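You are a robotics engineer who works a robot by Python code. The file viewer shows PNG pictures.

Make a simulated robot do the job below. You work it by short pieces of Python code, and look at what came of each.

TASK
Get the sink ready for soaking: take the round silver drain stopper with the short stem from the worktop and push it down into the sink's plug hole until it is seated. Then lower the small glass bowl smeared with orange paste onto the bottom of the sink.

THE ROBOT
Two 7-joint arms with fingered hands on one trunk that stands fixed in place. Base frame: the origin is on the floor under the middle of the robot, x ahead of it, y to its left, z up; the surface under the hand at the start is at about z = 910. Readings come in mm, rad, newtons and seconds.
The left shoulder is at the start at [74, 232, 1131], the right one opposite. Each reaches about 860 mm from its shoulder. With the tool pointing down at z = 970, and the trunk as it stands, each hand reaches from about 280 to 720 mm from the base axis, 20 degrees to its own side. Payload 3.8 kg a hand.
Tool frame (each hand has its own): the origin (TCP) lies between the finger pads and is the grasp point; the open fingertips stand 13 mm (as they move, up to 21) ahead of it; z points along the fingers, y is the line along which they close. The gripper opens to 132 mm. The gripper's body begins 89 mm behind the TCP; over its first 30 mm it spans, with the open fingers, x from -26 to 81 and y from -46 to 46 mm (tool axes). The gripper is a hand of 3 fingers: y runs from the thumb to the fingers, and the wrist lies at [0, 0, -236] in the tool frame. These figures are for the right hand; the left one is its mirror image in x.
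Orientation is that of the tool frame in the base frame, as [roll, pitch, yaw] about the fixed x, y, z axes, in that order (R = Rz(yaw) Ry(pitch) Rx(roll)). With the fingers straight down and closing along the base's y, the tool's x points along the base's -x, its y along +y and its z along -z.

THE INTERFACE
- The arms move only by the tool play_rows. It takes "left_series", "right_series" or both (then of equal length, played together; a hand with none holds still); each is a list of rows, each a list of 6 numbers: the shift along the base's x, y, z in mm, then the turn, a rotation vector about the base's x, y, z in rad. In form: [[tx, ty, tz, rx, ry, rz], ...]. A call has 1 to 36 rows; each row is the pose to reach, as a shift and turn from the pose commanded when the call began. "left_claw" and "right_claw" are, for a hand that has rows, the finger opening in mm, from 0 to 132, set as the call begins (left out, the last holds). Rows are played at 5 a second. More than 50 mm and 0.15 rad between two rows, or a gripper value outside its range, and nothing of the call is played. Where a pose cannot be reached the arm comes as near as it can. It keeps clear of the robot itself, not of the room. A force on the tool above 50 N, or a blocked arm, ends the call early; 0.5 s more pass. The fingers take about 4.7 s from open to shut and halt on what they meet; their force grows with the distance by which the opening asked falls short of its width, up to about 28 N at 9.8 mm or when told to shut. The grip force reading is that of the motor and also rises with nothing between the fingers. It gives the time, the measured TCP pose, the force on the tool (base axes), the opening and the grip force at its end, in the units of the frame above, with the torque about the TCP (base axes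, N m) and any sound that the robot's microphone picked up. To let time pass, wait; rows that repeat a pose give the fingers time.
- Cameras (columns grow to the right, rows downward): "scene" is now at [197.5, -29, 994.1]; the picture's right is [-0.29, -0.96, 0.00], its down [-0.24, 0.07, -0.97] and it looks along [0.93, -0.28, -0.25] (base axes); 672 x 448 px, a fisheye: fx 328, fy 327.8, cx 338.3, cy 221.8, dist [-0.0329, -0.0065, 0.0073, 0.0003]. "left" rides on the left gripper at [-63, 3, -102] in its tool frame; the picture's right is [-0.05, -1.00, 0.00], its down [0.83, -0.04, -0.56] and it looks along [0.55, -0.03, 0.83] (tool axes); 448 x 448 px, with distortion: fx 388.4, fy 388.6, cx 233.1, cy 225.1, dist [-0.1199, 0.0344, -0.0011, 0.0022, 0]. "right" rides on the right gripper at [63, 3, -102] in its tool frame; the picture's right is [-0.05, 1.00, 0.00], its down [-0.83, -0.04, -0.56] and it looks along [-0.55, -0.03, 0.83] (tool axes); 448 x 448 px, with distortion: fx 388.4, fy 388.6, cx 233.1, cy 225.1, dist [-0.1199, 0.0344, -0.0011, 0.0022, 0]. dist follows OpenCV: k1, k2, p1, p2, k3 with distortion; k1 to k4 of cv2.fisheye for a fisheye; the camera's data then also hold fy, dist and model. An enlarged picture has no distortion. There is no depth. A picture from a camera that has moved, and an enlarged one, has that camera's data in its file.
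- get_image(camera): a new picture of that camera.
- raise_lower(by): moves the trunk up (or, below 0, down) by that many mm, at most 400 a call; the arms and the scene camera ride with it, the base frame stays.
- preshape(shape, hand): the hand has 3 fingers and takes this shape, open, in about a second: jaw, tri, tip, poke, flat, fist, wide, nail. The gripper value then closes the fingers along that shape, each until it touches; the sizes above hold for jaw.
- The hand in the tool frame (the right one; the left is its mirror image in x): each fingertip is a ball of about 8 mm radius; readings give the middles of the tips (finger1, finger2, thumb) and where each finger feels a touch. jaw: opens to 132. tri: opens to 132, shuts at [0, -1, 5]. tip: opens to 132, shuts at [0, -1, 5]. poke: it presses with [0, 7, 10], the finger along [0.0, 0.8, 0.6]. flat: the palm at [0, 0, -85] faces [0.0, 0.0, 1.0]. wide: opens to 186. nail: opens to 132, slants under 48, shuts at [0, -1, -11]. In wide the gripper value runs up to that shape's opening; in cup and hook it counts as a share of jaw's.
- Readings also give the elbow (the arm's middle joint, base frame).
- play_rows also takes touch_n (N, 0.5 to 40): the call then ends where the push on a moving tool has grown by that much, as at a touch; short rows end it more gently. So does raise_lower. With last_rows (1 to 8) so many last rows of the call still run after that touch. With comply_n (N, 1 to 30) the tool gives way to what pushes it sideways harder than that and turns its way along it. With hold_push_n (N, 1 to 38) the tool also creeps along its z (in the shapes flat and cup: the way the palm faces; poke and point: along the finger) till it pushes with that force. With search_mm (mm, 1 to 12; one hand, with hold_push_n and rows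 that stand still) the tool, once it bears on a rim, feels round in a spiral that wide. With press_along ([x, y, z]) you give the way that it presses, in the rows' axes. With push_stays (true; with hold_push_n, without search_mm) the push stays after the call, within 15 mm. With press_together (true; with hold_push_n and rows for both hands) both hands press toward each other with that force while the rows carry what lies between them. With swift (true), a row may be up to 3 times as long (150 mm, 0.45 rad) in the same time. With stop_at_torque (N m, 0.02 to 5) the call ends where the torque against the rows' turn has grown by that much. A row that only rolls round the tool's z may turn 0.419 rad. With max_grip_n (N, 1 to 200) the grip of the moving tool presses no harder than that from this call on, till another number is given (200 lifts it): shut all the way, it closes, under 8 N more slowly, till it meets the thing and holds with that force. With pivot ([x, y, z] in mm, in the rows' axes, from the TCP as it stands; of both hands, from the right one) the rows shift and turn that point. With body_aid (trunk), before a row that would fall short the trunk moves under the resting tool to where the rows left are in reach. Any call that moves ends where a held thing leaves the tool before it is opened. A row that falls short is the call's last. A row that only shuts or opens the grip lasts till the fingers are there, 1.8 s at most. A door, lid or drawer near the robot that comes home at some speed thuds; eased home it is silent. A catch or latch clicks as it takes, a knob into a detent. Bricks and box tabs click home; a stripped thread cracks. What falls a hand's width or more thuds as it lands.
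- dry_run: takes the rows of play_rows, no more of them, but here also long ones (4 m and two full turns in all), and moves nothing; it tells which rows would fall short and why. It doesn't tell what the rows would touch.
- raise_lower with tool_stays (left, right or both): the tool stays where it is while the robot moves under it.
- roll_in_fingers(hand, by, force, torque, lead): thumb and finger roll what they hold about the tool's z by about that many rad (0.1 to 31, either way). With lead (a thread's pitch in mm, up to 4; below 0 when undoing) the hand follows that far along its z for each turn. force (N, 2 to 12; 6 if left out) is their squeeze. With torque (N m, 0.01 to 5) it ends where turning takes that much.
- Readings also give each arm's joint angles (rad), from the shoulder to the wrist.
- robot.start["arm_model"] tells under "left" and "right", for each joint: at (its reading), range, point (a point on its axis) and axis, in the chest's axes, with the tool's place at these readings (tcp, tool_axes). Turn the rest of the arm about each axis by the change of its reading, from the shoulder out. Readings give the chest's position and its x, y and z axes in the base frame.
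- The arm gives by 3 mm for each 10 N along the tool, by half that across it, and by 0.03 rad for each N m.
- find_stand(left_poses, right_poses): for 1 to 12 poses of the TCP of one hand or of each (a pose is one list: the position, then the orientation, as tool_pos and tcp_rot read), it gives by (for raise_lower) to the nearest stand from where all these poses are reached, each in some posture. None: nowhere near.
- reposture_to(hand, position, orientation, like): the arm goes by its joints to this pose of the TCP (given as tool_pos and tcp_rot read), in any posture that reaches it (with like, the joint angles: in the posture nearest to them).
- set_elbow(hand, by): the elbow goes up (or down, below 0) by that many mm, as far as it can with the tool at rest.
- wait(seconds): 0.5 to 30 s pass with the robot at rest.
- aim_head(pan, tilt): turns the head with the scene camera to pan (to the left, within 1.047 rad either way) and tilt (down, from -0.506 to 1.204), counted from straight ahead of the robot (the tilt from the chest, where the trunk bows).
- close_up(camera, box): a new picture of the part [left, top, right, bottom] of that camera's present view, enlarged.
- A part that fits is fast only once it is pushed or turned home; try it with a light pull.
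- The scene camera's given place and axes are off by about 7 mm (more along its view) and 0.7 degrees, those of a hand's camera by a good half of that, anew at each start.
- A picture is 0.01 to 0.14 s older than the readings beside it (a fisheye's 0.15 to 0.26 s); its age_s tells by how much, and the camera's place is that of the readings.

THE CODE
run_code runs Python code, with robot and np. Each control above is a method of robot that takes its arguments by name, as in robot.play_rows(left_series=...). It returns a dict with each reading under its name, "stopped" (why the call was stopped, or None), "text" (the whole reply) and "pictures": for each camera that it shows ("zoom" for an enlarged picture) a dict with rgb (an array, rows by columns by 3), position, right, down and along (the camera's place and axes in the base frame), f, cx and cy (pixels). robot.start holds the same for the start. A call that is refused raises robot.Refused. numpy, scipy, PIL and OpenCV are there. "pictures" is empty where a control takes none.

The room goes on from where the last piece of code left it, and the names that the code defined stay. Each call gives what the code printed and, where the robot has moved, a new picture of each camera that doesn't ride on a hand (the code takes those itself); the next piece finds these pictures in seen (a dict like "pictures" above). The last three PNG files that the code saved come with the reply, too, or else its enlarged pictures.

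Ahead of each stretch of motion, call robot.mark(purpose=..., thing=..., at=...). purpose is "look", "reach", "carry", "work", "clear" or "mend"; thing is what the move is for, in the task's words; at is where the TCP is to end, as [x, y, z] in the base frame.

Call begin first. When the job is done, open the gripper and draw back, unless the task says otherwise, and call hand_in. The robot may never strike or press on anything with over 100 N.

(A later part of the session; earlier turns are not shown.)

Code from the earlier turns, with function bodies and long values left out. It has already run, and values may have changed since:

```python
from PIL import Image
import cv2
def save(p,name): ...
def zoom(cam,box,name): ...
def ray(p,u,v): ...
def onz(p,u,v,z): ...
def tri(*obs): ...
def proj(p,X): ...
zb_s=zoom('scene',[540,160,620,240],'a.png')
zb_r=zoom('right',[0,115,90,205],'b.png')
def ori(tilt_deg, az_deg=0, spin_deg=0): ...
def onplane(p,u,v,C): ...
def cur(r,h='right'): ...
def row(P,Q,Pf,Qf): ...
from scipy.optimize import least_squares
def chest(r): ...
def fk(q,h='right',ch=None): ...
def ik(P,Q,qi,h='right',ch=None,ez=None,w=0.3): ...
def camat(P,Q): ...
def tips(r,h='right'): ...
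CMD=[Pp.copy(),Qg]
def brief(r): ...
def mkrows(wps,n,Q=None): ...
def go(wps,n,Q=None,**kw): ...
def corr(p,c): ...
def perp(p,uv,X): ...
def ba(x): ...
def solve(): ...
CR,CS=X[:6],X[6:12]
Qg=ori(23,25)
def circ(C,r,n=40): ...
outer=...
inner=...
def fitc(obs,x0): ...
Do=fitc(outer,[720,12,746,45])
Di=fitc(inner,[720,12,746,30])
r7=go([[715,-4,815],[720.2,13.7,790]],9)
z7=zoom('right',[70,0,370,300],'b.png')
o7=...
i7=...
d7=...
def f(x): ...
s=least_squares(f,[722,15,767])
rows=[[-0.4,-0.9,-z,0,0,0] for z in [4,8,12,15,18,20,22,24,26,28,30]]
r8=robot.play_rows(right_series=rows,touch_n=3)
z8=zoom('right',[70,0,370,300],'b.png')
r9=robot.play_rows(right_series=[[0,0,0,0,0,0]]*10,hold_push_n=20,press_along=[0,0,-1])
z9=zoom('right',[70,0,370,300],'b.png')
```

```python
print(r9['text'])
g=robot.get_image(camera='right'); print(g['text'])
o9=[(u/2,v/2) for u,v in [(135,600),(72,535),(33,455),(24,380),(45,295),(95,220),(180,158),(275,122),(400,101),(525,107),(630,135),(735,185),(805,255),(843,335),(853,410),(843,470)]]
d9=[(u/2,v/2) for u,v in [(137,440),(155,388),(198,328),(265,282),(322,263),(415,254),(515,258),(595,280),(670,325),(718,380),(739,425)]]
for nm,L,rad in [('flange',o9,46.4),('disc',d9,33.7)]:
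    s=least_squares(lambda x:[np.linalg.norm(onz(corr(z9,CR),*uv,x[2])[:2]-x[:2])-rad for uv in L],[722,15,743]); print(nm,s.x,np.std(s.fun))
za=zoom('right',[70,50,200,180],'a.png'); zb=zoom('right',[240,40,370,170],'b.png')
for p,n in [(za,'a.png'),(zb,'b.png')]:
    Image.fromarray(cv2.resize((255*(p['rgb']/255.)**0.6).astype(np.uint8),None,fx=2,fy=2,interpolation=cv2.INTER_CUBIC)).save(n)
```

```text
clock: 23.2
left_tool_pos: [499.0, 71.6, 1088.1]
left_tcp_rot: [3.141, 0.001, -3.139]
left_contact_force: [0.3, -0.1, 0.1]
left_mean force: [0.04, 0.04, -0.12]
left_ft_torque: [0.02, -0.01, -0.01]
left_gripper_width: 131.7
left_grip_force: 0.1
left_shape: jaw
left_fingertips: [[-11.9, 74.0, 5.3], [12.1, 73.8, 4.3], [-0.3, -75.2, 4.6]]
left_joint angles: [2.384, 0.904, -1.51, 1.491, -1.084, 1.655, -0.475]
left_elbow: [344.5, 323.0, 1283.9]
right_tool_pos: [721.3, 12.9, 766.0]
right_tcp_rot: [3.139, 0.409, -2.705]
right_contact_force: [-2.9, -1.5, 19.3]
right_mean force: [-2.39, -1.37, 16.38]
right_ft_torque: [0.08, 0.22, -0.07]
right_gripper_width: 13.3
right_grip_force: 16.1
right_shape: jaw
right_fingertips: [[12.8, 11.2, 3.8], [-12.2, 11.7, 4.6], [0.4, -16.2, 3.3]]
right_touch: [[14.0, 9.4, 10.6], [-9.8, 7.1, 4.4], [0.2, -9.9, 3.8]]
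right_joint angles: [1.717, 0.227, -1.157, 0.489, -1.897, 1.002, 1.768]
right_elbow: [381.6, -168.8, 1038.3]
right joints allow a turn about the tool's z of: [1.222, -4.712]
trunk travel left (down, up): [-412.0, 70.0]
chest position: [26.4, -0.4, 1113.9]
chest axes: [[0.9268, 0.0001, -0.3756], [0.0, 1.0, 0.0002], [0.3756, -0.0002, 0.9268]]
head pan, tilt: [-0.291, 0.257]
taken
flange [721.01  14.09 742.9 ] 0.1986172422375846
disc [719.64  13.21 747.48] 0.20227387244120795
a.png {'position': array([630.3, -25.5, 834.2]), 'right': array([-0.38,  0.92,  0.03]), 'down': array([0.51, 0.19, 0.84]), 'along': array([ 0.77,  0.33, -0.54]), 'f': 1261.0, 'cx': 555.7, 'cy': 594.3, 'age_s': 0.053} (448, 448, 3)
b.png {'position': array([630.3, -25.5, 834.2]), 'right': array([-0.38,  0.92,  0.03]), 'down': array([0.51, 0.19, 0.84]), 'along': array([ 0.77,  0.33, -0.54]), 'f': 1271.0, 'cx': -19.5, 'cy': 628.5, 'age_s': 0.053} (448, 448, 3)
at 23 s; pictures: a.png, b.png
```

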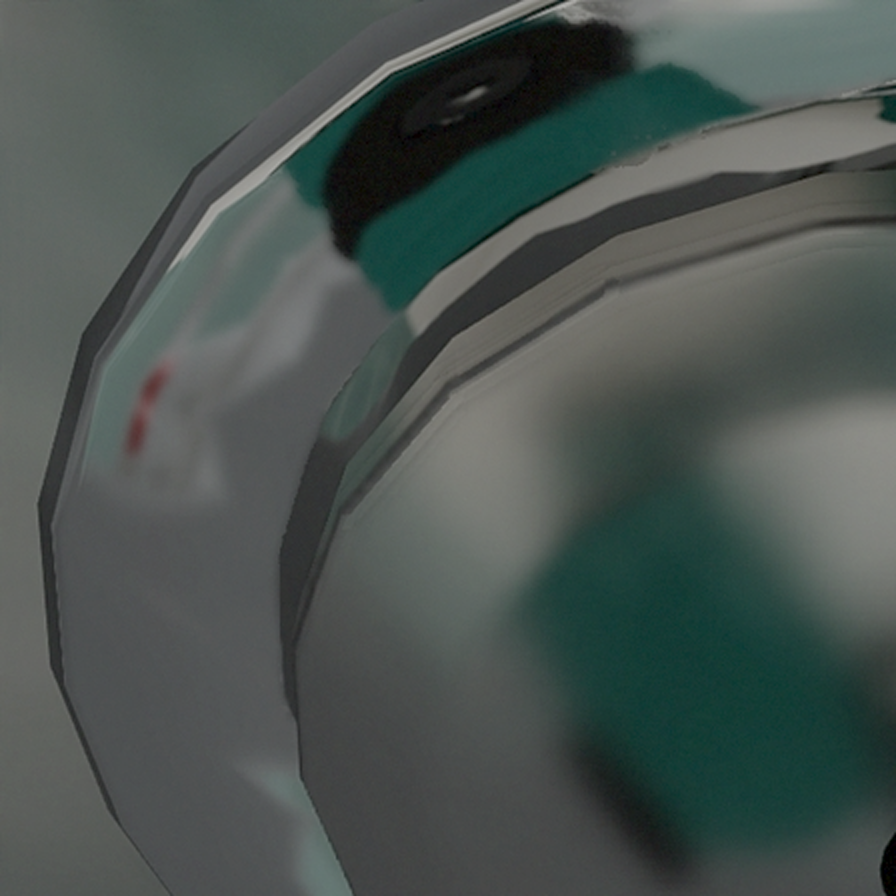

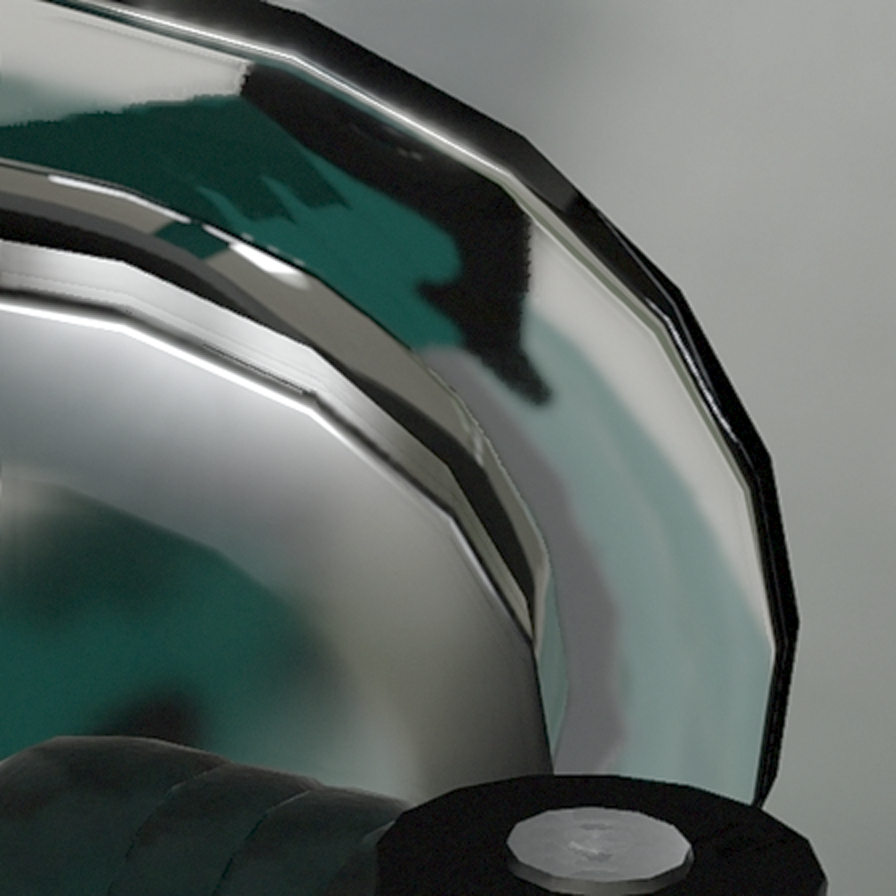

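```python
robot.mark(purpose='work',thing='round silver drain stopper',at=[721.,13.,769.5])
r10=robot.play_rows(right_series=[[0,0,z,0,0,0] for z in [1,2,3,3.5,3.5,3.5]],touch_n=5); brief(r10)
z10=zoom('right',[70,0,370,300],'b.png')
Image.fromarray(cv2.resize(z10['rgb'],None,fx=2,fy=2,interpolation=cv2.INTER_CUBIC)).save('b.png')
```

```text
clock 24.6
stopped None
right_tool_pos [721.2, 12.8, 766.3]
right_tcp_rot [3.138, 0.408, -2.704]
right_contact_force [-1.8, -0.5, 13.8]
right_ft_torque [0.02, 0.18, 0.0]
right_gripper_width 12.8
right_grip_force 15.5
right_fingertips [[12.8, 11.2, 3.8], [-12.2, 11.7, 4.6], [0.4, -16.2, 3.3]]
right_joint angles [1.716, 0.234, -1.161, 0.504, -1.901, 1.005, 1.777]
right_elbow [380.6, -173.5, 1036.3]
chest position [28.1, -0.9, 1114.8]
* left_mean force [0.16, -0.11, 0.08]
* right_mean force [-2.0, -1.49, 13.42]
* right_touch [[13.4, 8.0, 9.7], [-8.5, 6.6, 4.0], [-0.1, -10.2, 4.7]]
* right joints allow a turn about the tool's z of [1.222, -4.712]
b.png {'position': array([630.2, -25.6, 834.6]), 'right': array([-0.38,  0.92,  0.02]), 'down': array([0.51, 0.19, 0.84]), 'along': array([ 0.77,  0.33, -0.55]), 'f': 548.6, 'cx': 245.3, 'cy': 338.1, 'age_s': 0.052} (448, 448, 3)
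at 25 s; pictures: scene, b.png
```

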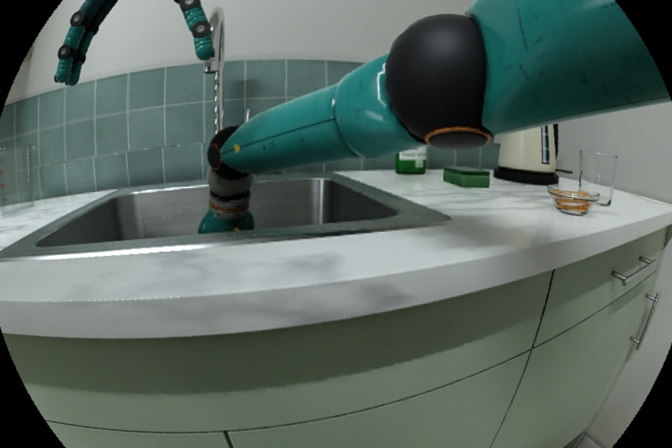

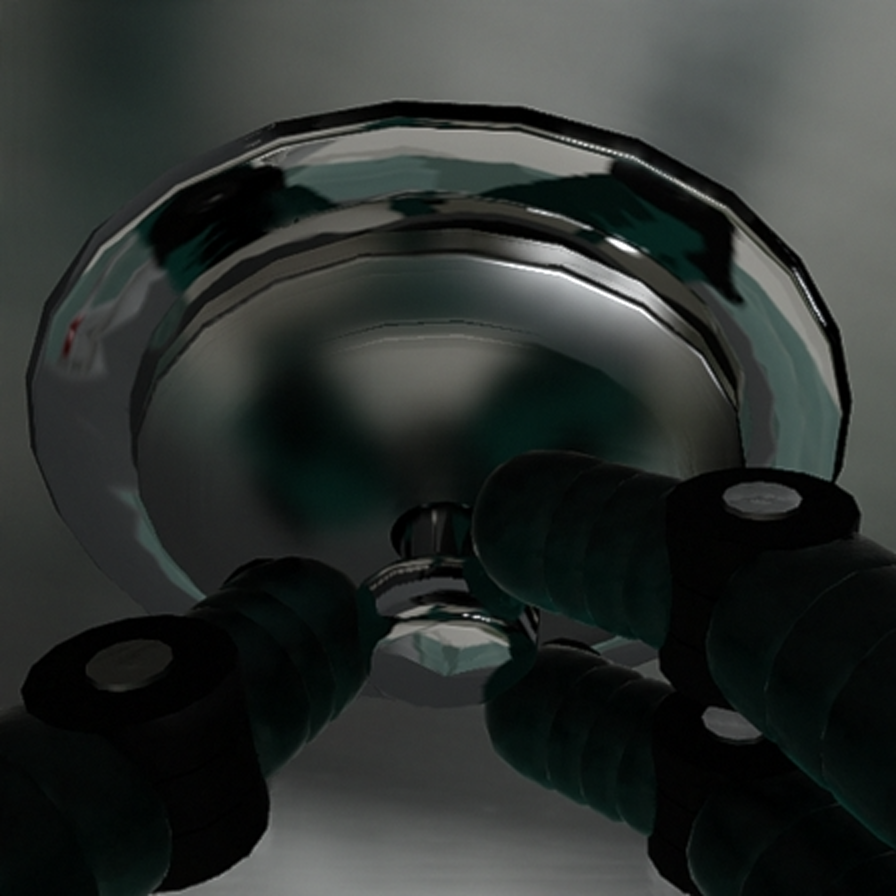

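```python
r11=robot.play_rows(right_series=[[0,0,z,0,0,0] for z in [3,6,8,9.5,10.5,10.5,10.5]]); brief(r11)
z11=zoom('right',[70,0,370,300],'b.png')
Image.fromarray(cv2.resize(z11['rgb'],None,fx=2,fy=2,interpolation=cv2.INTER_CUBIC)).save('b.png')
```

```text
clock 26.1
stopped None
right_tool_pos [720.6, 11.7, 768.3]
right_tcp_rot [-3.139, 0.405, -2.703]
right_contact_force [-1.1, 0.1, -0.1]
right_ft_torque [-0.01, 0.01, 0.0]
right_gripper_width 11.9
right_grip_force 11.3
right_fingertips [[11.7, 11.3, 4.8], [-12.8, 12.2, 4.6], [0.4, -16.2, 3.3]]
right_joint angles [1.717, 0.251, -1.166, 0.539, -1.908, 1.019, 1.799]
right_elbow [381.0, -176.5, 1039.6]
chest position [30.1, -0.5, 1113.1]
* left_mean force [-0.13, -0.01, 0.22]
* right_mean force [-0.13, 0.15, -0.52]
* right_touch [[8.3, 7.1, 6.2], [-9.3, 6.8, 4.2], [-0.5, -10.2, 4.7]]
* right joints allow a turn about the tool's z of [1.222, -4.712]
b.png {'position': array([628.5, -26. , 837.6]), 'right': array([-0.38,  0.92,  0.02]), 'down': array([0.51, 0.19, 0.84]), 'along': array([ 0.77,  0.33, -0.55]), 'f': 548.6, 'cx': 245.3, 'cy': 338.1, 'age_s': 0.03} (448, 448, 3)
at 26 s; pictures: scene, b.png
```

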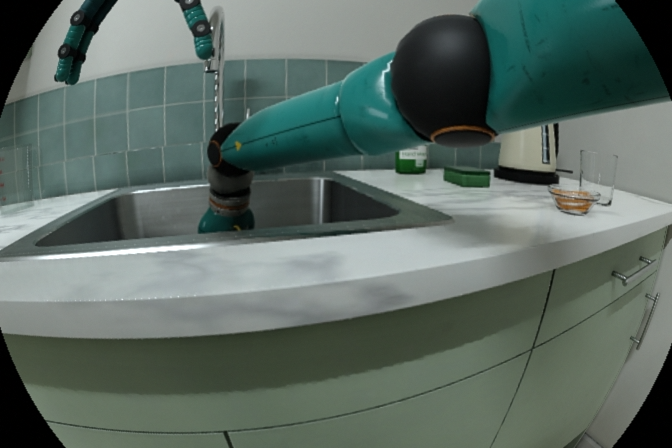

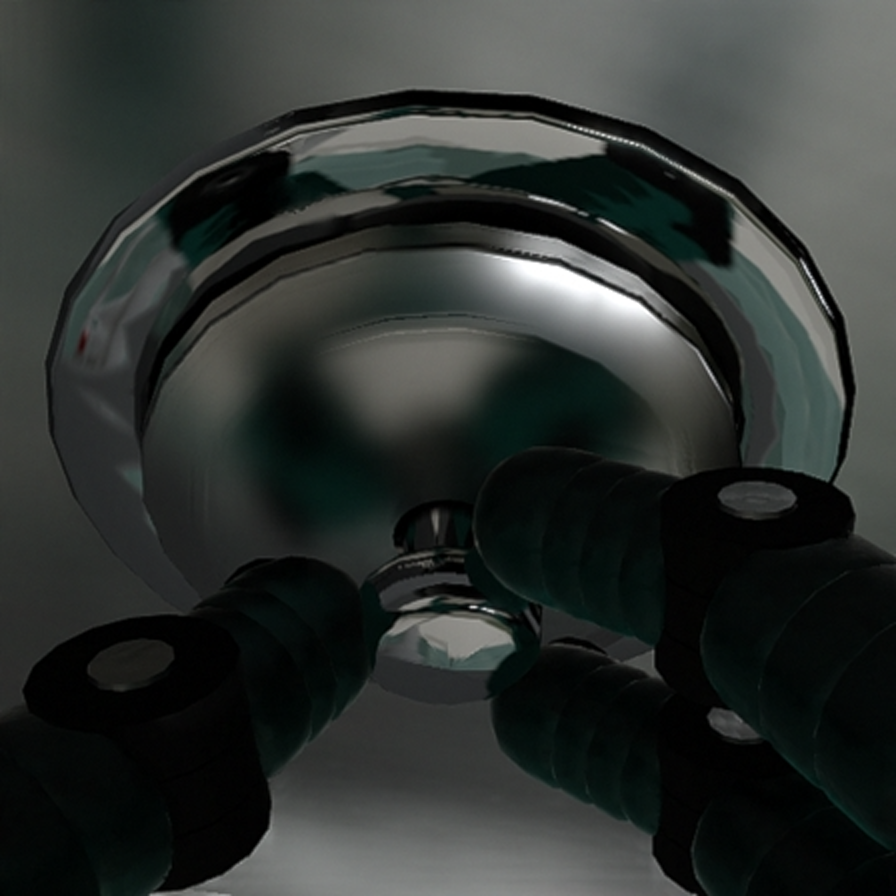

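```python
def fit2(P):
    P=np.array(P)[:,:2]; s=least_squares(lambda x:np.linalg.norm(P-x[:2],axis=1)-x[2],[721,14,35]); return s.x,np.std(s.fun)
A=lambda p,L,z:[onz(corr(p,CR),u/2,v/2,z) for u,v in L]
beadA=[(283,700),(280,560),(332,400),(410,312),(500,235),(600,172),(720,125),(850,95)]
beadB=[(10,162),(130,190),(250,238),(350,305),(450,395),(520,490),(555,580),(567,680)]
botA=[(345,462),(425,352),(520,290),(612,238),(730,200),(820,176)]
botB=[(5,242),(135,262),(225,302),(312,346),(385,405),(450,466),(528,602)]
outA=[(165,890),(118,820),(52,665),(39,505),(82,335),(192,170),(370,35)]
outB=[(305,15),(522,135),(682,288),(772,460),(799,622),(778,780)]
for z in [742,743.5]:
    print(z,'bead',fit2(A(za,beadA,z)+A(zb,beadB,z)),'disc bottom',fit2(A(za,botA,z)+A(zb,botB,z)),'outer',fit2(A(za,outA,z)+A(zb,outB,z)))
for z in [765,766,767]: print('knob top',z,onz(corr(z9,CR),452/2,663/2,z))
for z in [748,750,752]: print('stem foot',z,onz(corr(z9,CR),440/2,537/2,z))
```

```text
742 bead (array([720.03,  13.51,  35.58]), np.float64(0.14380120899125684)) disc bottom (array([723.14,  14.61,  35.7 ]), np.float64(0.15295297459373672)) outer (array([722.3 ,  14.55,  46.95]), np.float64(0.09953189902708247))
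743.5 bead (array([718.56,  12.95,  34.99]), np.float64(0.1414158486409)) disc bottom (array([721.62,  14.04,  35.11]), np.float64(0.15041580565320695)) outer (array([720.8 ,  13.98,  46.17]), np.float64(0.09788087364837153))
knob top 765 [724.46  16.06 765.  ]
knob top 766 [723.09  15.52 766.  ]
knob top 767 [721.72  14.99 767.  ]
stem foot 748 [723.8   14.43 748.  ]
stem foot 750 [721.62  13.62 750.  ]
stem foot 752 [719.45  12.8  752.  ]
at 26 s; pictures: none, as the robot has not moved
```

```python
robot.mark(purpose='work',thing='round silver drain stopper',at=[721.2,13.3,765.])
r=robot.play_rows(right_series=[[0,0,5,0,0,0],[0.3,0.7,14,0,0,0],[0.6,1.5,20,0,0,0]],max_grip_n=25,right_claw=0); print(r['right_tool_pos'],r['right_contact_force'],r['right_grip_force'])
r=robot.play_rows(right_series=[[0,0,-z,0,0,0] for z in [5,10,15,18,20,21,22,23]],touch_n=2.5); print(r['stopped'],r['right_tool_pos'],r['right_contact_force'])
r12=robot.play_rows(right_series=[[0,0,0,0,0,0]]*12,hold_push_n=34,press_along=[0,0,-1]); brief(r12)
z12=zoom('right',[70,0,370,300],'b.png')
Image.fromarray(cv2.resize(z12['rgb'],None,fx=2,fy=2,interpolation=cv2.INTER_CUBIC)).save('b.png')
```

```text
[720.5, 13.6, 788.7] [0.1, 0.8, 0.0] 17.3
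stopped in row 8 (right hand): the force on the tool changed by as much as was asked; the commanded pose now lies on the row's line, as far along as the tool got [720.1, 13.2, 768.0] [-0.1, 0.8, -0.2]
clock 32.0
stopped None
right_tool_pos [721.6, 16.2, 762.6]
right_tcp_rot [3.136, 0.413, -2.705]
right_contact_force [-5.8, -3.2, 33.6]
right_ft_torque [0.04, 0.44, -0.12]
right_gripper_width 16.3
right_grip_force 24.9
right_fingertips [[11.8, 9.5, 0.0], [-12.1, 9.7, 4.5], [-0.2, -17.1, 4.1]]
right_joint angles [1.728, 0.183, -1.15, 0.398, -1.88, 0.983, 1.717]
right_elbow [378.3, -155.2, 1038.2]
chest position [25.4, -0.7, 1113.8]
* left_mean force [-0.11, 0.06, -0.04]
* right_mean force [-5.16, -1.77, 26.52]
* right_touch [[14.4, 6.2, 7.3], [-9.0, 5.1, 2.3], [0.6, -12.1, 3.5]]
* right joints allow a turn about the tool's z of [1.222, -4.712]
b.png {'position': array([630.9, -23.3, 830.5]), 'right': array([-0.38,  0.92,  0.03]), 'down': array([0.51, 0.19, 0.84]), 'along': array([ 0.77,  0.33, -0.54]), 'f': 548.6, 'cx': 245.3, 'cy': 338.1, 'age_s': 0.044} (448, 448, 3)
at 32 s; pictures: scene, b.png
```

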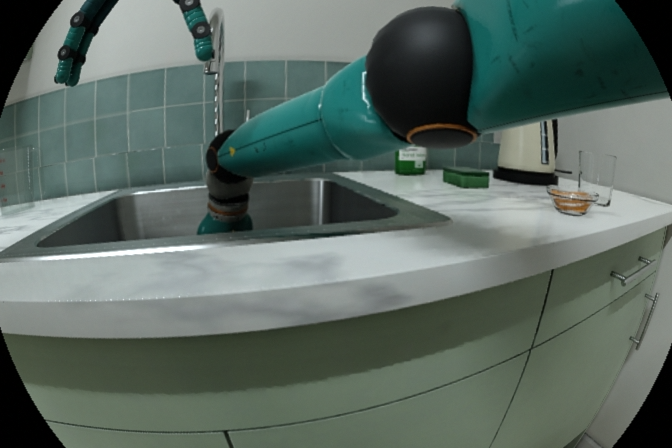

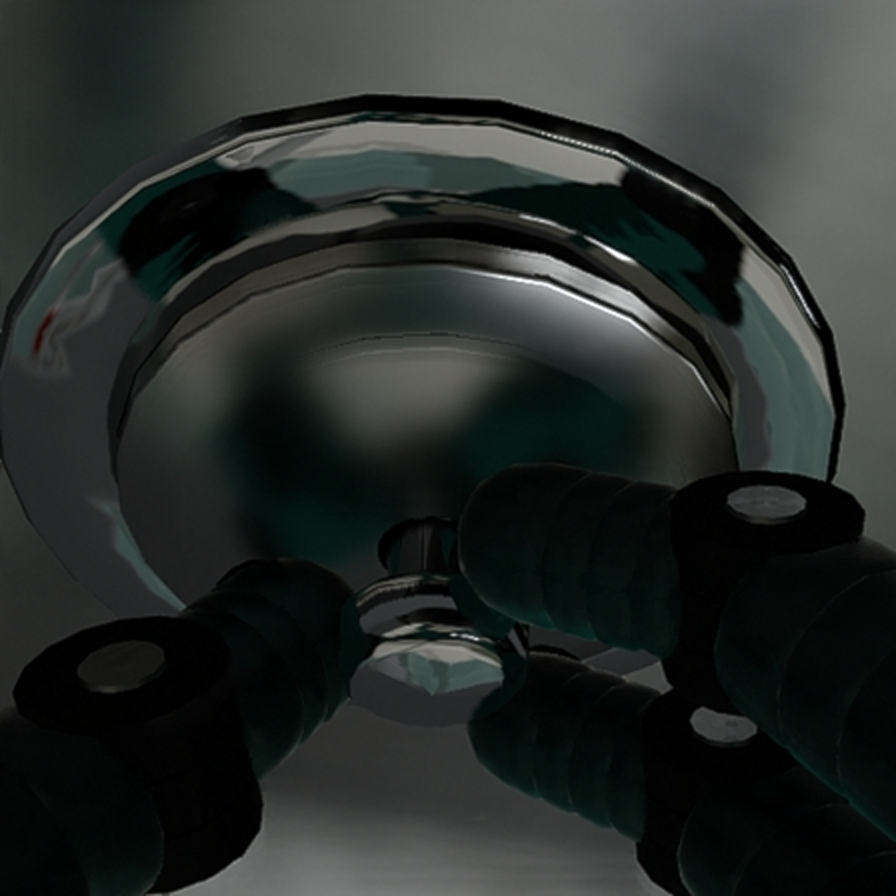

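```python
robot.mark(purpose='work',thing='round silver drain stopper',at=[721.,13.5,768.])
r=robot.play_rows(right_series=[[0,0,z,0,0,0] for z in [4,9,14,18,20,20,20]]); print(r['right_tool_pos'],r.get('right_mean force'),r['right_fingertips'])
fz=r['right_mean force'][2]
dz=max(1.0,(fz+1.5)/1.6)
r13=robot.play_rows(right_series=[[0,0,z,0,0,0] for z in [dz/2,dz,dz,dz,dz]]); print(dz); brief(r13)
z13=zoom('right',[70,0,370,300],'b.png')
Image.fromarray(cv2.resize(z13['rgb'],None,fx=2,fy=2,interpolation=cv2.INTER_CUBIC)).save('b.png')
```

```text
[719.5, 12.6, 764.7] [-0.24, 0.75, 1.52] [[11.9, 10.2, 3.1], [-12.1, 10.2, 3.8], [-0.2, -17.1, 4.1]]
1.8875
clock 35.0
stopped None
right_tool_pos [719.5, 12.3, 765.2]
right_tcp_rot [3.14, 0.402, -2.704]
right_contact_force [0.3, -0.1, 0.5]
right_ft_torque [0.02, 0.01, -0.02]
right_gripper_width 12.2
right_grip_force 17.6
right_fingertips [[12.5, 10.0, 5.1], [-11.8, 10.0, 4.2], [-0.2, -17.1, 4.1]]
right_joint angles [1.717, 0.239, -1.169, 0.517, -1.899, 1.012, 1.787]
right_elbow [384.3, -172.2, 1040.9]
chest position [29.2, -1.3, 1113.5]
* left_mean force [-0.34, 0.09, 0.1]
* right_mean force [-0.18, 0.41, 0.66]
* right_touch [[10.2, 6.3, 6.1], [-9.4, 6.1, 3.0], [-0.2, -10.4, 3.9]]
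* right joints allow a turn about the tool's z of [1.222, -4.712]
b.png {'position': array([629.5, -25.5, 834.2]), 'right': array([-0.38,  0.92,  0.02]), 'down': array([0.51, 0.19, 0.84]), 'along': array([ 0.77,  0.33, -0.55]), 'f': 548.6, 'cx': 245.3, 'cy': 338.1, 'age_s': 0.054} (448, 448, 3)
at 35 s; pictures: scene, b.png
```

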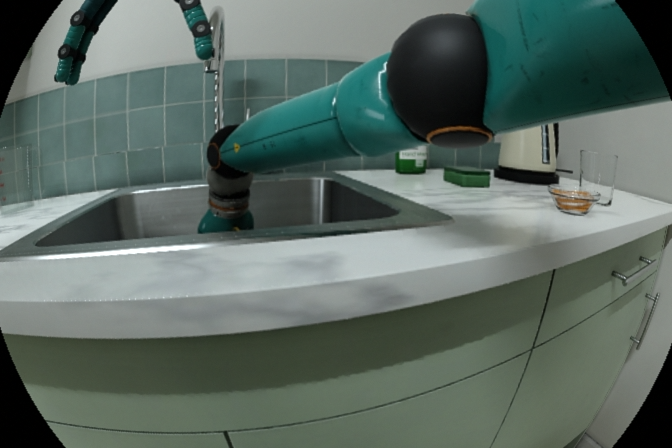

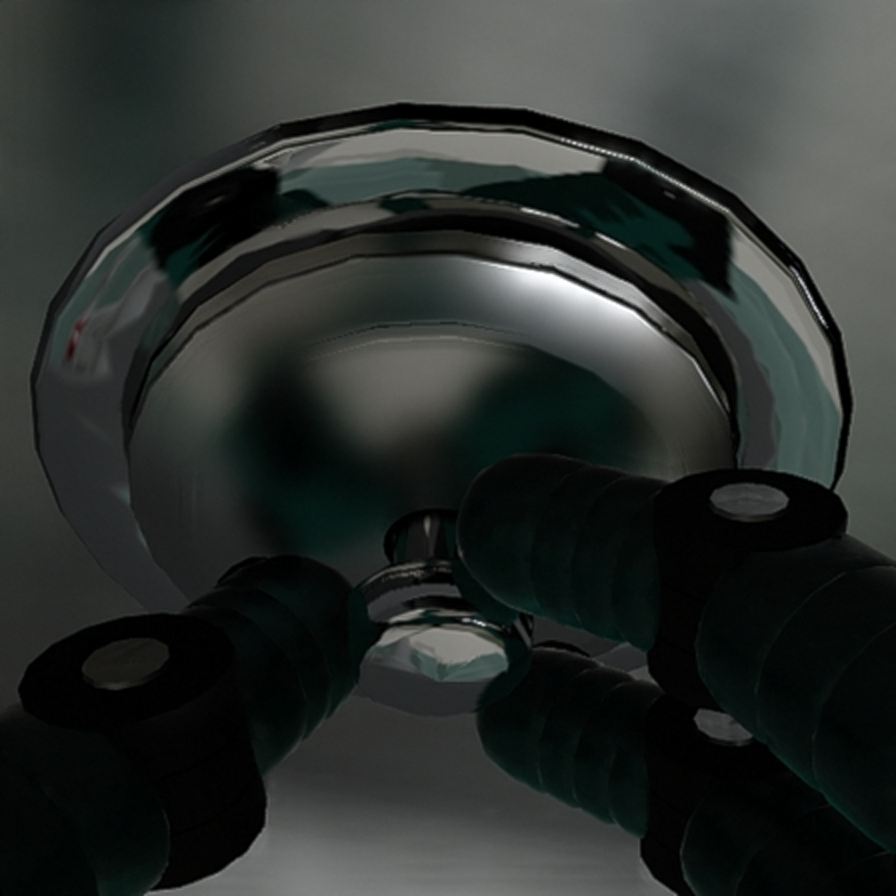

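```python
rim_r=[(0,51),(50,77),(100,116),(150,170),(180,222),(196,275),(189,322),(162,368),(120,398),(75,412),(40,414)]
for z in [935,940,945]: print(z,fit2([onz(corr(zb_r,CR),*uv,z) for uv in rim_r]))
rim_s=[(55,292),(70,284),(120,281),(200,283),(300,290),(380,298),(440,307),(456,316)]
def dist_to(p,uv,C,rad):
    pr=proj(p,circ(C,rad,1500)); return np.min(np.linalg.norm(pr-uv,axis=1))
def f(x):
    a=[np.linalg.norm(onz(corr(zb_r,CR),*uv,x[2])[:2]-x[:2])-x[3] for uv in rim_r]
    l=onplane(corr(zb_s,CS),54,296,x[:2]); r_=onplane(corr(zb_s,CS),456,320,x[:2])
    return a+[2*(l[0]-x[3]),2*(r_[0]+x[3]),l[1]-x[2],r_[1]-x[2]]
s=least_squares(f,[480,-490,940,48]); Bw=s.x; print('bowl',Bw,s.fun)
for nm,uv in dict(rimtopL=(57,289),lipL=(58,315),underlipL=(72,330),midL=(88,365),footL=(110,402),rimtopR=(455,313),lipR=(443,338),underlipR=(412,358),midR=(372,393),footR=(328,420)).items(): print(nm,onplane(corr(zb_s,CS),*uv,Bw[:2]))
print('glass front bottom',onz(corr(zb_s,CS),440,376,910),onz(corr(zb_s,CS),550,371,910), 'bowl front bottom',onz(corr(zb_s,CS),225,427,910))
zb_s2=zoom('scene',[545,135,635,225],'a.png')
```

```text
935 (array([199122.1 , 643176.89, 673582.24]), np.float64(13.429557765581405))
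940 (array([175030.26, 565136.96, 591905.8 ]), np.float64(13.242761914695253))
945 (array([195512.06, 631476.33, 661332.61]), np.float64(13.055829652790854))
bowl [ 459.99 -467.38  940.82   43.43] [ 1.73  0.86 -0.22 -0.53 -0.5   0.05 -0.62 -0.83 -0.46  0.38  0.87  0.41
  0.77 -0.37  0.26]
rimtopL [ 43.21 942.65]
lipL [ 41.77 934.68]
underlipL [ 37.63 930.4 ]
midL [ 32.1  920.05]
footL [ 25.07 909.33]
rimtopR [-42.52 942.91]
lipR [-41.53 936.07]
underlipR [-36.73 930.08]
midR [-30.8  919.57]
footR [-23.44 910.8 ]
glass front bottom [ 473.31 -591.09  910.  ] [ 467.07 -634.62  910.  ] bowl front bottom [ 445.48 -447.52  910.  ]
a.png {'position': array([197.5, -29. , 994.6]), 'right': array([-0.29, -0.96,  0.  ]), 'down': array([-0.24,  0.07, -0.97]), 'along': array([ 0.93, -0.28, -0.25]), 'f': 1012.2, 'cx': -752.2, 'cy': 537.1, 'age_s': 0.234} (672, 672, 3)
at 35 s; pictures: a.png
```

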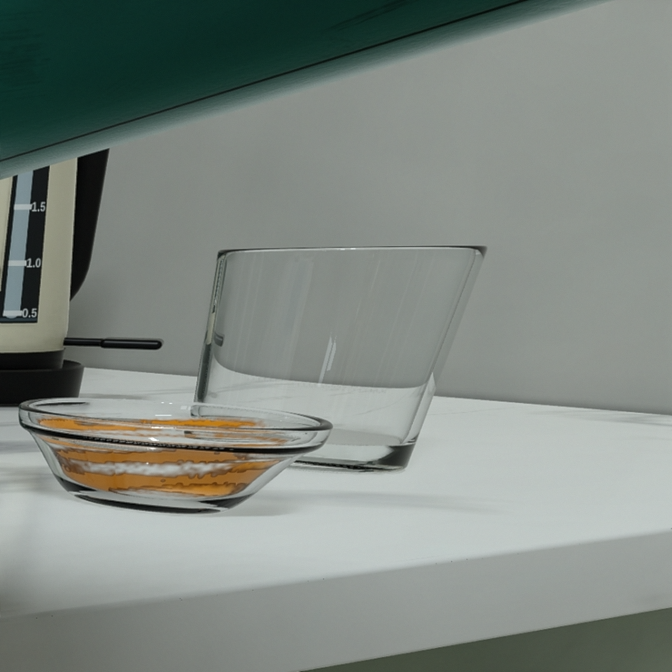

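```python
robot.mark(purpose='work',thing='round silver drain stopper',at=[720.,14.,764.])
r=robot.play_rows(right_series=[[0.4,1.6,0,0,0,0],[0.4,1.6,-0.5,0,0,0]]+[[0.4,1.6,-z,0,0,0] for z in [4,9,14,15,15,15]]); print(r['right_tool_pos'],r.get('right_mean force'))
r14=robot.play_rows(right_series=[[0,0,z,0,0,0] for z in [5,10,13.5]]); brief(r14)
z14=zoom('right',[70,0,370,300],'a.png')
robot.mark(purpose='clear',thing='round silver drain stopper',at=[700.,-60.,870.])
r15=robot.play_rows(right_series=[[0,0,z,0,0,0] for z in [0.7,1.7,3,5,8,13,20]],right_claw=50); brief(r15)
z15=zoom('right',[70,0,370,300],'b.png')
Image.fromarray(cv2.resize(z15['rgb'],None,fx=2,fy=2,interpolation=cv2.INTER_CUBIC)).save('b.png')
```

```text
[721.9, 15.2, 763.0] [-5.3, -2.68, 25.17]
clock 37.8
stopped None
right_tool_pos [720.5, 13.6, 765.0]
right_tcp_rot [3.141, 0.401, -2.703]
right_contact_force [0.0, 0.3, 2.2]
right_ft_torque [-0.01, 0.07, 0.01]
right_gripper_width 12.2
right_grip_force 24.8
right_fingertips [[12.1, 8.6, 2.2], [-12.5, 9.8, 4.0], [-0.2, -17.1, 4.1]]
right_joint angles [1.724, 0.218, -1.166, 0.475, -1.89, 1.005, 1.766]
right_elbow [379.4, -166.7, 1041.0]
chest position [29.1, -0.3, 1114.0]
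* right_touch [[11.5, 6.0, 6.2], [-8.6, 4.8, 3.2], [-0.3, -10.8, 3.6]]
* right joints allow a turn about the tool's z of [1.222, -4.712]
a.png {'position': array([630.3, -22.9, 834.4]), 'right': array([-0.38,  0.92,  0.02]), 'down': array([0.51, 0.19, 0.84]), 'along': array([ 0.77,  0.33, -0.55]), 'f': 548.6, 'cx': 245.3, 'cy': 338.1, 'age_s': 0.034} (448, 448, 3)
clock 40.6
stopped None
right_tool_pos [720.9, 15.4, 784.0]
right_tcp_rot [-3.14, 0.401, -2.702]
right_contact_force [-0.3, 0.3, 0.0]
right_ft_torque [0.0, -0.01, 0.03]
right_gripper_width 49.8
right_grip_force 0.1
right_fingertips [[12.4, 34.6, 5.6], [-12.4, 31.8, 4.9], [-0.8, -34.0, 3.9]]
right_joint angles [1.74, 0.262, -1.171, 0.557, -1.895, 1.044, 1.81]
right_elbow [386.3, -178.6, 1046.1]
chest position [29.2, -0.3, 1114.1]
* right joints allow a turn about the tool's z of [1.222, -4.712]
b.png {'position': array([631.3, -22.7, 851.7]), 'right': array([-0.38,  0.92,  0.02]), 'down': array([0.51, 0.19, 0.84]), 'along': array([ 0.77,  0.33, -0.55]), 'f': 548.6, 'cx': 245.3, 'cy': 338.1, 'age_s': 0.047} (448, 448, 3)
at 41 s; pictures: scene, a.png, b.png
```

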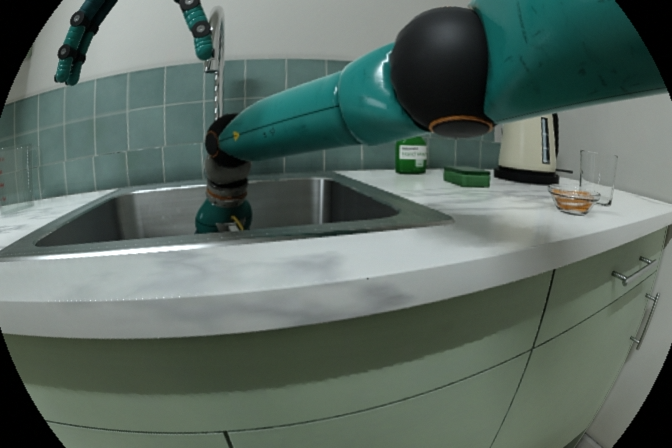

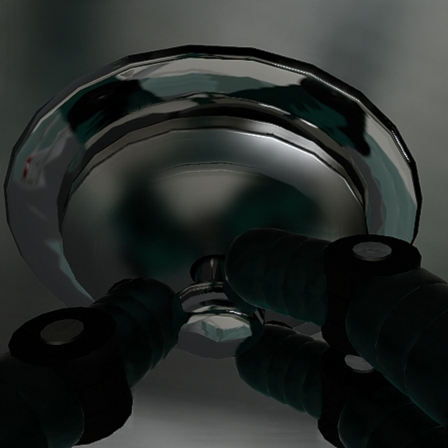

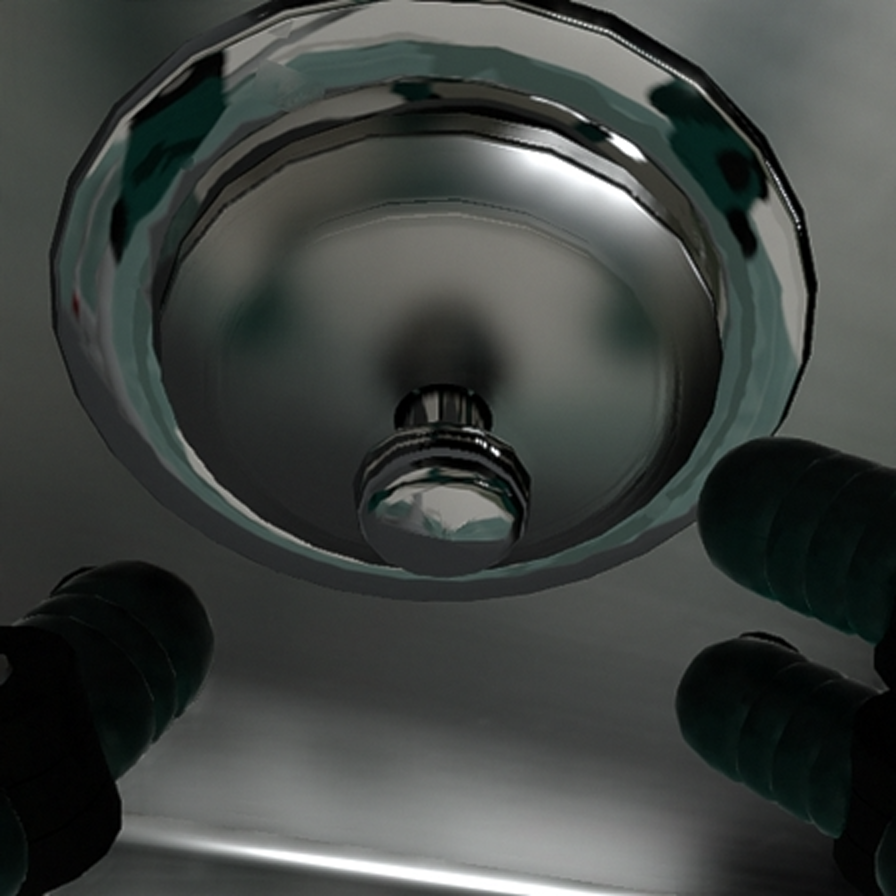

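```python
CMD[:]=[np.array([720.3,14.7,784.3]),Qg]
Qb=ori(0,25)
wps=[[700,-42,868],[638,-168,980],[540,-345,1018],[461,-467,1000]]
rows,_,_=mkrows(wps,22,Qb)
d=robot.dry_run(right_series=rows)['text']; print(d)
if d.startswith('every row'):
    robot.mark(purpose='reach',thing='small glass bowl smeared with orange paste',at=[460.,-468.,938.])
    r16=go(wps,22,Q=Qb,right_claw=112)
    R16=robot.get_image(camera='right')['pictures']['right']; save(R16,'a.png')
    z16=zoom('right',[90,0,380,290],'b.png')
    Image.fromarray(cv2.resize(z16['rgb'],None,fx=2,fy=2,interpolation=cv2.INTER_CUBIC)).save('b.png')
    s16=zoom('scene',[530,125,630,225],'c.png')
```

```text
every row is in reach
right fingertips at the last pose, as now bent (base frame): [[436.0, -441.0, 994.0], [459.0, -433.0, 994.0], [476.0, -498.0, 995.0]]
clock 45.4
stopped None
right_tool_pos [461.5, -466.4, 999.7]
right_tcp_rot [3.141, 0.002, -2.702]
right_contact_force [0.3, -1.0, 0.0]
right_ft_torque [-0.02, 0.01, 0.01]
right_gripper_width 112.0
right_grip_force 0.0
right_fingertips [[12.2, 63.7, 4.7], [-11.4, 63.7, 4.6], [0.2, -65.5, 3.8]]
right_joint angles [1.504, 1.747, -0.92, 1.644, -1.339, 1.702, 1.466]
right_elbow [171.3, -534.3, 1190.3]
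chest position [29.2, -0.3, 1114.1]
* right joints allow a turn about the tool's z of [1.396, -4.363]
b.png {'position': array([ 401.2, -491.1, 1100.3]), 'right': array([-0.38,  0.93, -0.  ]), 'down': array([0.77, 0.31, 0.56]), 'along': array([ 0.52,  0.21, -0.83]), 'f': 568.5, 'cx': 222.1, 'cy': 349.2, 'age_s': 0.042} (448, 448, 3)
c.png {'position': array([197.6, -29. , 994.6]), 'right': array([-0.29, -0.96,  0.  ]), 'down': array([-0.24,  0.07, -0.97]), 'along': array([ 0.93, -0.28, -0.25]), 'f': 957.5, 'cx': -643.5, 'cy': 547.4, 'age_s': 0.222} (672, 672, 3)
at 45 s; pictures: scene, a.png, b.png, c.png
```

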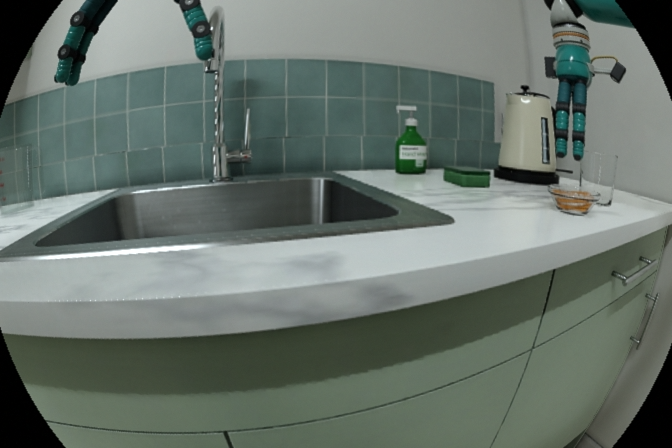

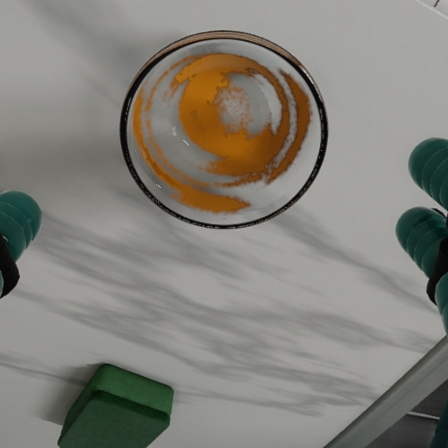

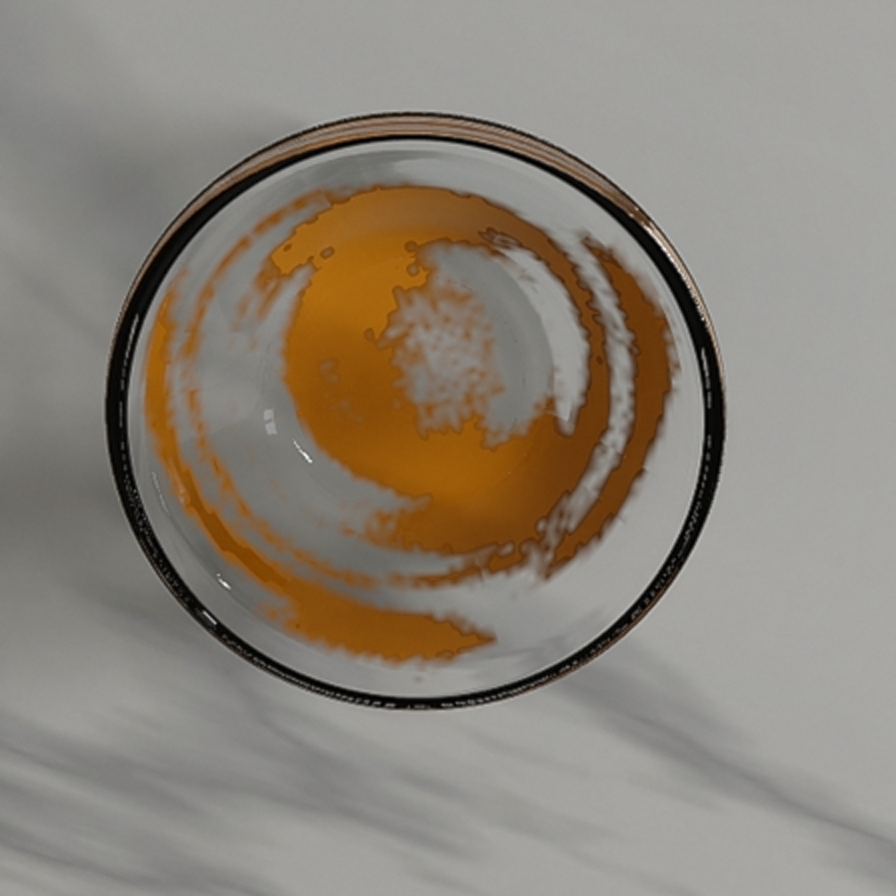

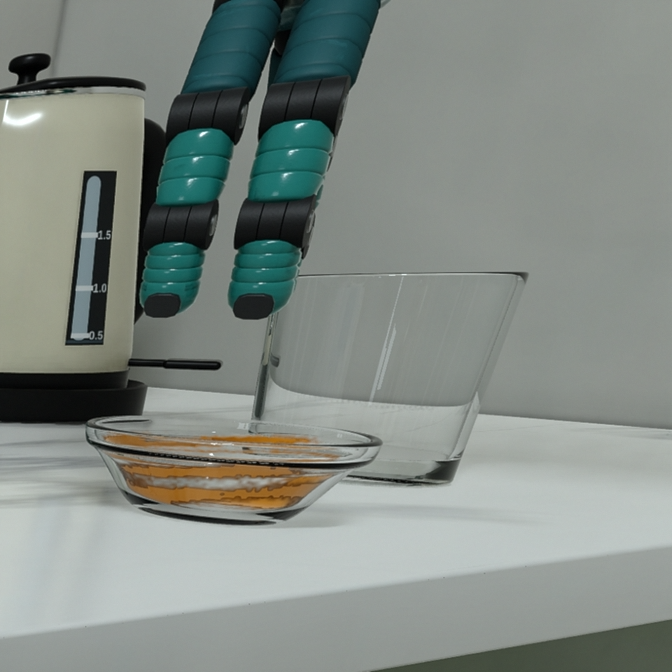

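```python
rim16=[(u/2,v/2) for u,v in [(105,410),(125,295),(190,203),(290,136),(412,111),(530,134),(635,202),(703,298),(727,415),(703,530),(630,630),(525,692),(415,710),(305,692),(200,625),(128,522)]]
def f(x):
    a=[np.linalg.norm(onz(corr(z16,CR),*uv,x[2])[:2]-x[:2])-x[3] for uv in rim16]
    l=onplane(corr(s16,CS),85,424,x[:2]); r_=onplane(corr(s16,CS),383,444,x[:2])
    return a+[(l[0]-x[3]),(r_[0]+x[3]),l[1]-x[2],r_[1]-x[2]]
s=least_squares(f,Bw); Bw2=s.x; print('bowl',Bw2,s.fun)
print(proj(corr(s16,CS),tips(r16)))
G=np.array([493,-622.]); print([onplane(corr(s16,CS),*uv,G) for uv in [(528,273),(452,483),(254,417)]])
```

```text
bowl [ 459.64 -466.62  941.44   44.13] [-0.01  0.35  0.05  0.11  0.24  0.2   0.16  0.28  0.18  0.11 -0.11 -0.21
 -0.2   0.35  0.05  0.03 -0.23  1.33  0.11 -0.12]
[[272.26 291.27]
 [178.64 291.48]
 [273.64 287.8 ]]
[array([ -32.85, 1000.86]), array([-28.45, 909.45]), array([ 42.25, 933.44])]
at 45 s; pictures: none, as the robot has not moved
```

```python
Pb=np.array([459.5,-466.8,938.5])
robot.mark(purpose='reach',thing='small glass bowl smeared with orange paste',at=[float(v) for v in Pb])
r17=go([Pb],7,right_claw=102)
if r17['stopped'] is None and abs(r17['right_contact_force'][2])<3:
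    r18=go([Pb],6,right_claw=0,max_grip_n=10)
z18=zoom('right',[40,10,420,390],'b.png')
s18=zoom('scene',[540,155,610,225],'c.png')
```

```text
clock 47.1
stopped None
right_tool_pos [459.9, -465.9, 935.7]
right_tcp_rot [-3.14, 0.0, -2.703]
right_contact_force [0.7, -0.2, 0.6]
right_ft_torque [0.02, 0.01, -0.05]
right_gripper_width 100.4
right_grip_force 0.0
right_fingertips [[12.0, 58.8, 5.8], [-11.5, 58.1, 5.5], [0.2, -59.8, 3.7]]
right_joint angles [1.381, 1.745, -0.965, 1.698, -1.37, 1.531, 1.478]
right_elbow [172.6, -538.6, 1177.0]
chest position [29.2, -0.3, 1114.1]
* right joints allow a turn about the tool's z of [1.396, -4.363]
clock 49.9
stopped None
right_tool_pos [459.9, -466.0, 935.8]
right_tcp_rot [-3.14, 0.0, -2.703]
right_contact_force [0.9, 1.4, -0.4]
right_ft_torque [0.01, 0.02, 0.01]
right_gripper_width 72.7
right_grip_force 9.5
right_fingertips [[11.4, 43.3, 4.9], [-11.7, 43.3, 4.9], [0.3, -47.3, 4.3]]
right_joint angles [1.381, 1.745, -0.965, 1.7, -1.37, 1.531, 1.478]
right_elbow [172.6, -538.6, 1177.0]
chest position [29.3, -0.3, 1114.1]
* left_mean force [0.03, 0.03, 0.03]
* right_mean force [-0.01, 0.11, -0.01]
* right_touch [[9.9, 40.5, 0.9], [-9.0, 40.5, 0.5], [-0.3, -41.8, -4.1]]
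* right joints allow a turn about the tool's z of [1.396, -4.363]
b.png {'position': array([ 403.3, -487.9, 1038.1]), 'right': array([-0.38,  0.93,  0.  ]), 'down': array([0.77, 0.31, 0.56]), 'along': array([ 0.52,  0.21, -0.83]), 'f': 430.6, 'cx': 229.0, 'cy': 254.4, 'age_s': 0.037} (448, 448, 3)
c.png {'position': array([197.6, -29. , 994.6]), 'right': array([-0.29, -0.96,  0.  ]), 'down': array([-0.24,  0.07, -0.97]), 'along': array([ 0.93, -0.28, -0.25]), 'f': 1510.2, 'cx': -1085.7, 'cy': 542.0, 'age_s': 0.218} (672, 672, 3)
at 50 s; pictures: scene, b.png, c.png
```

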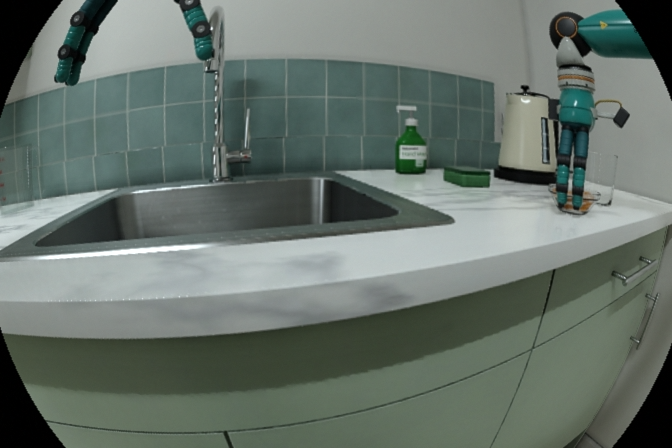

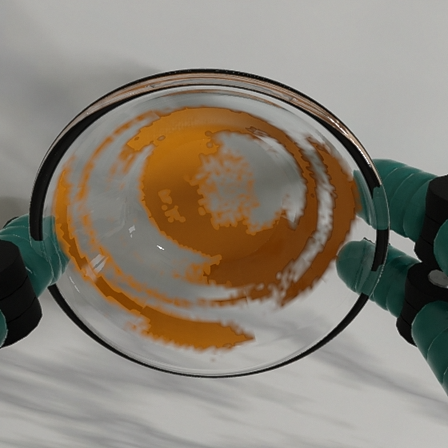

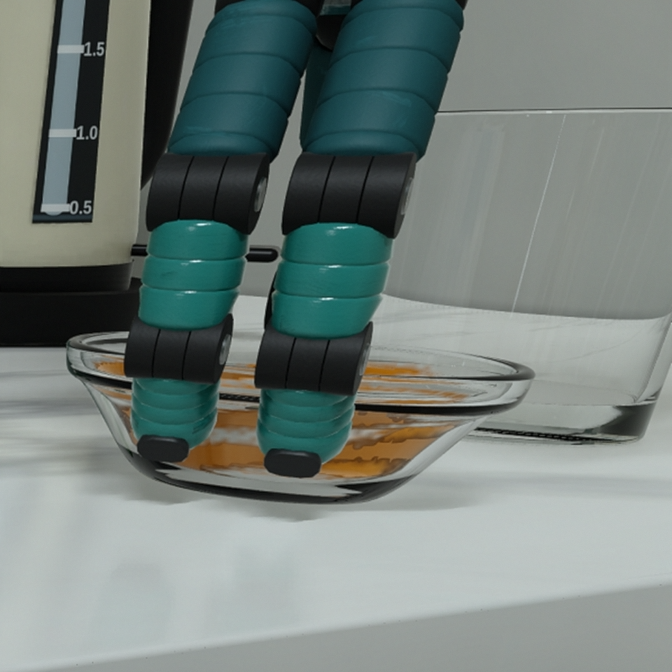

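```python
wps=[[464,-458,972],[512,-360,1002],[596,-180,996],[630,-96,950],[635,-85,870],[635,-85,795]]
rows,_,_=mkrows(wps,30)
print((np.array(rows)[:,:3]+CMD[0])[::2])
d=robot.dry_run(right_series=rows+[[*(np.array([635,-85,752])-CMD[0]),0,0,0]])['text']; print(d)
if d.startswith('every row'):
    robot.mark(purpose='carry',thing='small glass bowl smeared with orange paste',at=[635.,-85.,766.])
    r19=go(wps,30)
    R19=robot.get_image(camera='right')['pictures']['right']; Image.fromarray(cv2.resize(R19['rgb'],None,fx=2,fy=2,interpolation=cv2.INTER_CUBIC)).save('a.png')
```

```text
[[ 460.28 -465.32  947.15]
 [ 463.46 -459.08  969.75]
 [ 472.52 -440.73  989.67]
 [ 489.56 -405.91  999.77]
 [ 512.1  -359.79 1002.  ]
 [ 535.07 -312.85 1003.6 ]
 [ 557.04 -267.19 1004.7 ]
 [ 578.29 -220.97 1002.51]
 [ 599.42 -171.79  994.12]
 [ 619.   -123.47  976.06]
 [ 631.28  -92.88  943.77]
 [ 634.78  -85.03  900.24]
 [ 635.    -85.11  858.94]
 [ 635.    -85.17  826.51]
 [ 635.    -85.05  803.13]]
every row is in reach
right fingertips at the last pose, as now bent (base frame): [[606.0, -51.0, 746.0], [628.0, -41.0, 746.0], [655.0, -127.0, 747.0]]
clock 56.3
stopped None
right_tool_pos [635.5, -85.3, 793.4]
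right_tcp_rot [-3.14, 0.0, -2.702]
right_contact_force [0.3, -0.5, -0.8]
right_ft_torque [0.0, 0.02, -0.01]
right_gripper_width 63.5
right_grip_force 10.6
right_fingertips [[12.2, 39.1, 4.9], [-11.3, 38.5, 4.7], [0.6, -42.0, 2.9]]
right_joint angles [1.74, 0.517, -1.262, 0.871, -1.684, 1.456, 1.85]
right_elbow [394.3, -257.3, 1066.6]
chest position [29.4, -0.4, 1113.8]
* right_touch [[10.6, 35.6, 0.9], [-9.5, 33.9, 1.7], [-0.2, -39.3, -10.6]]
* right joints allow a turn about the tool's z of [1.047, -4.712]
at 56 s; pictures: scene, a.png
```

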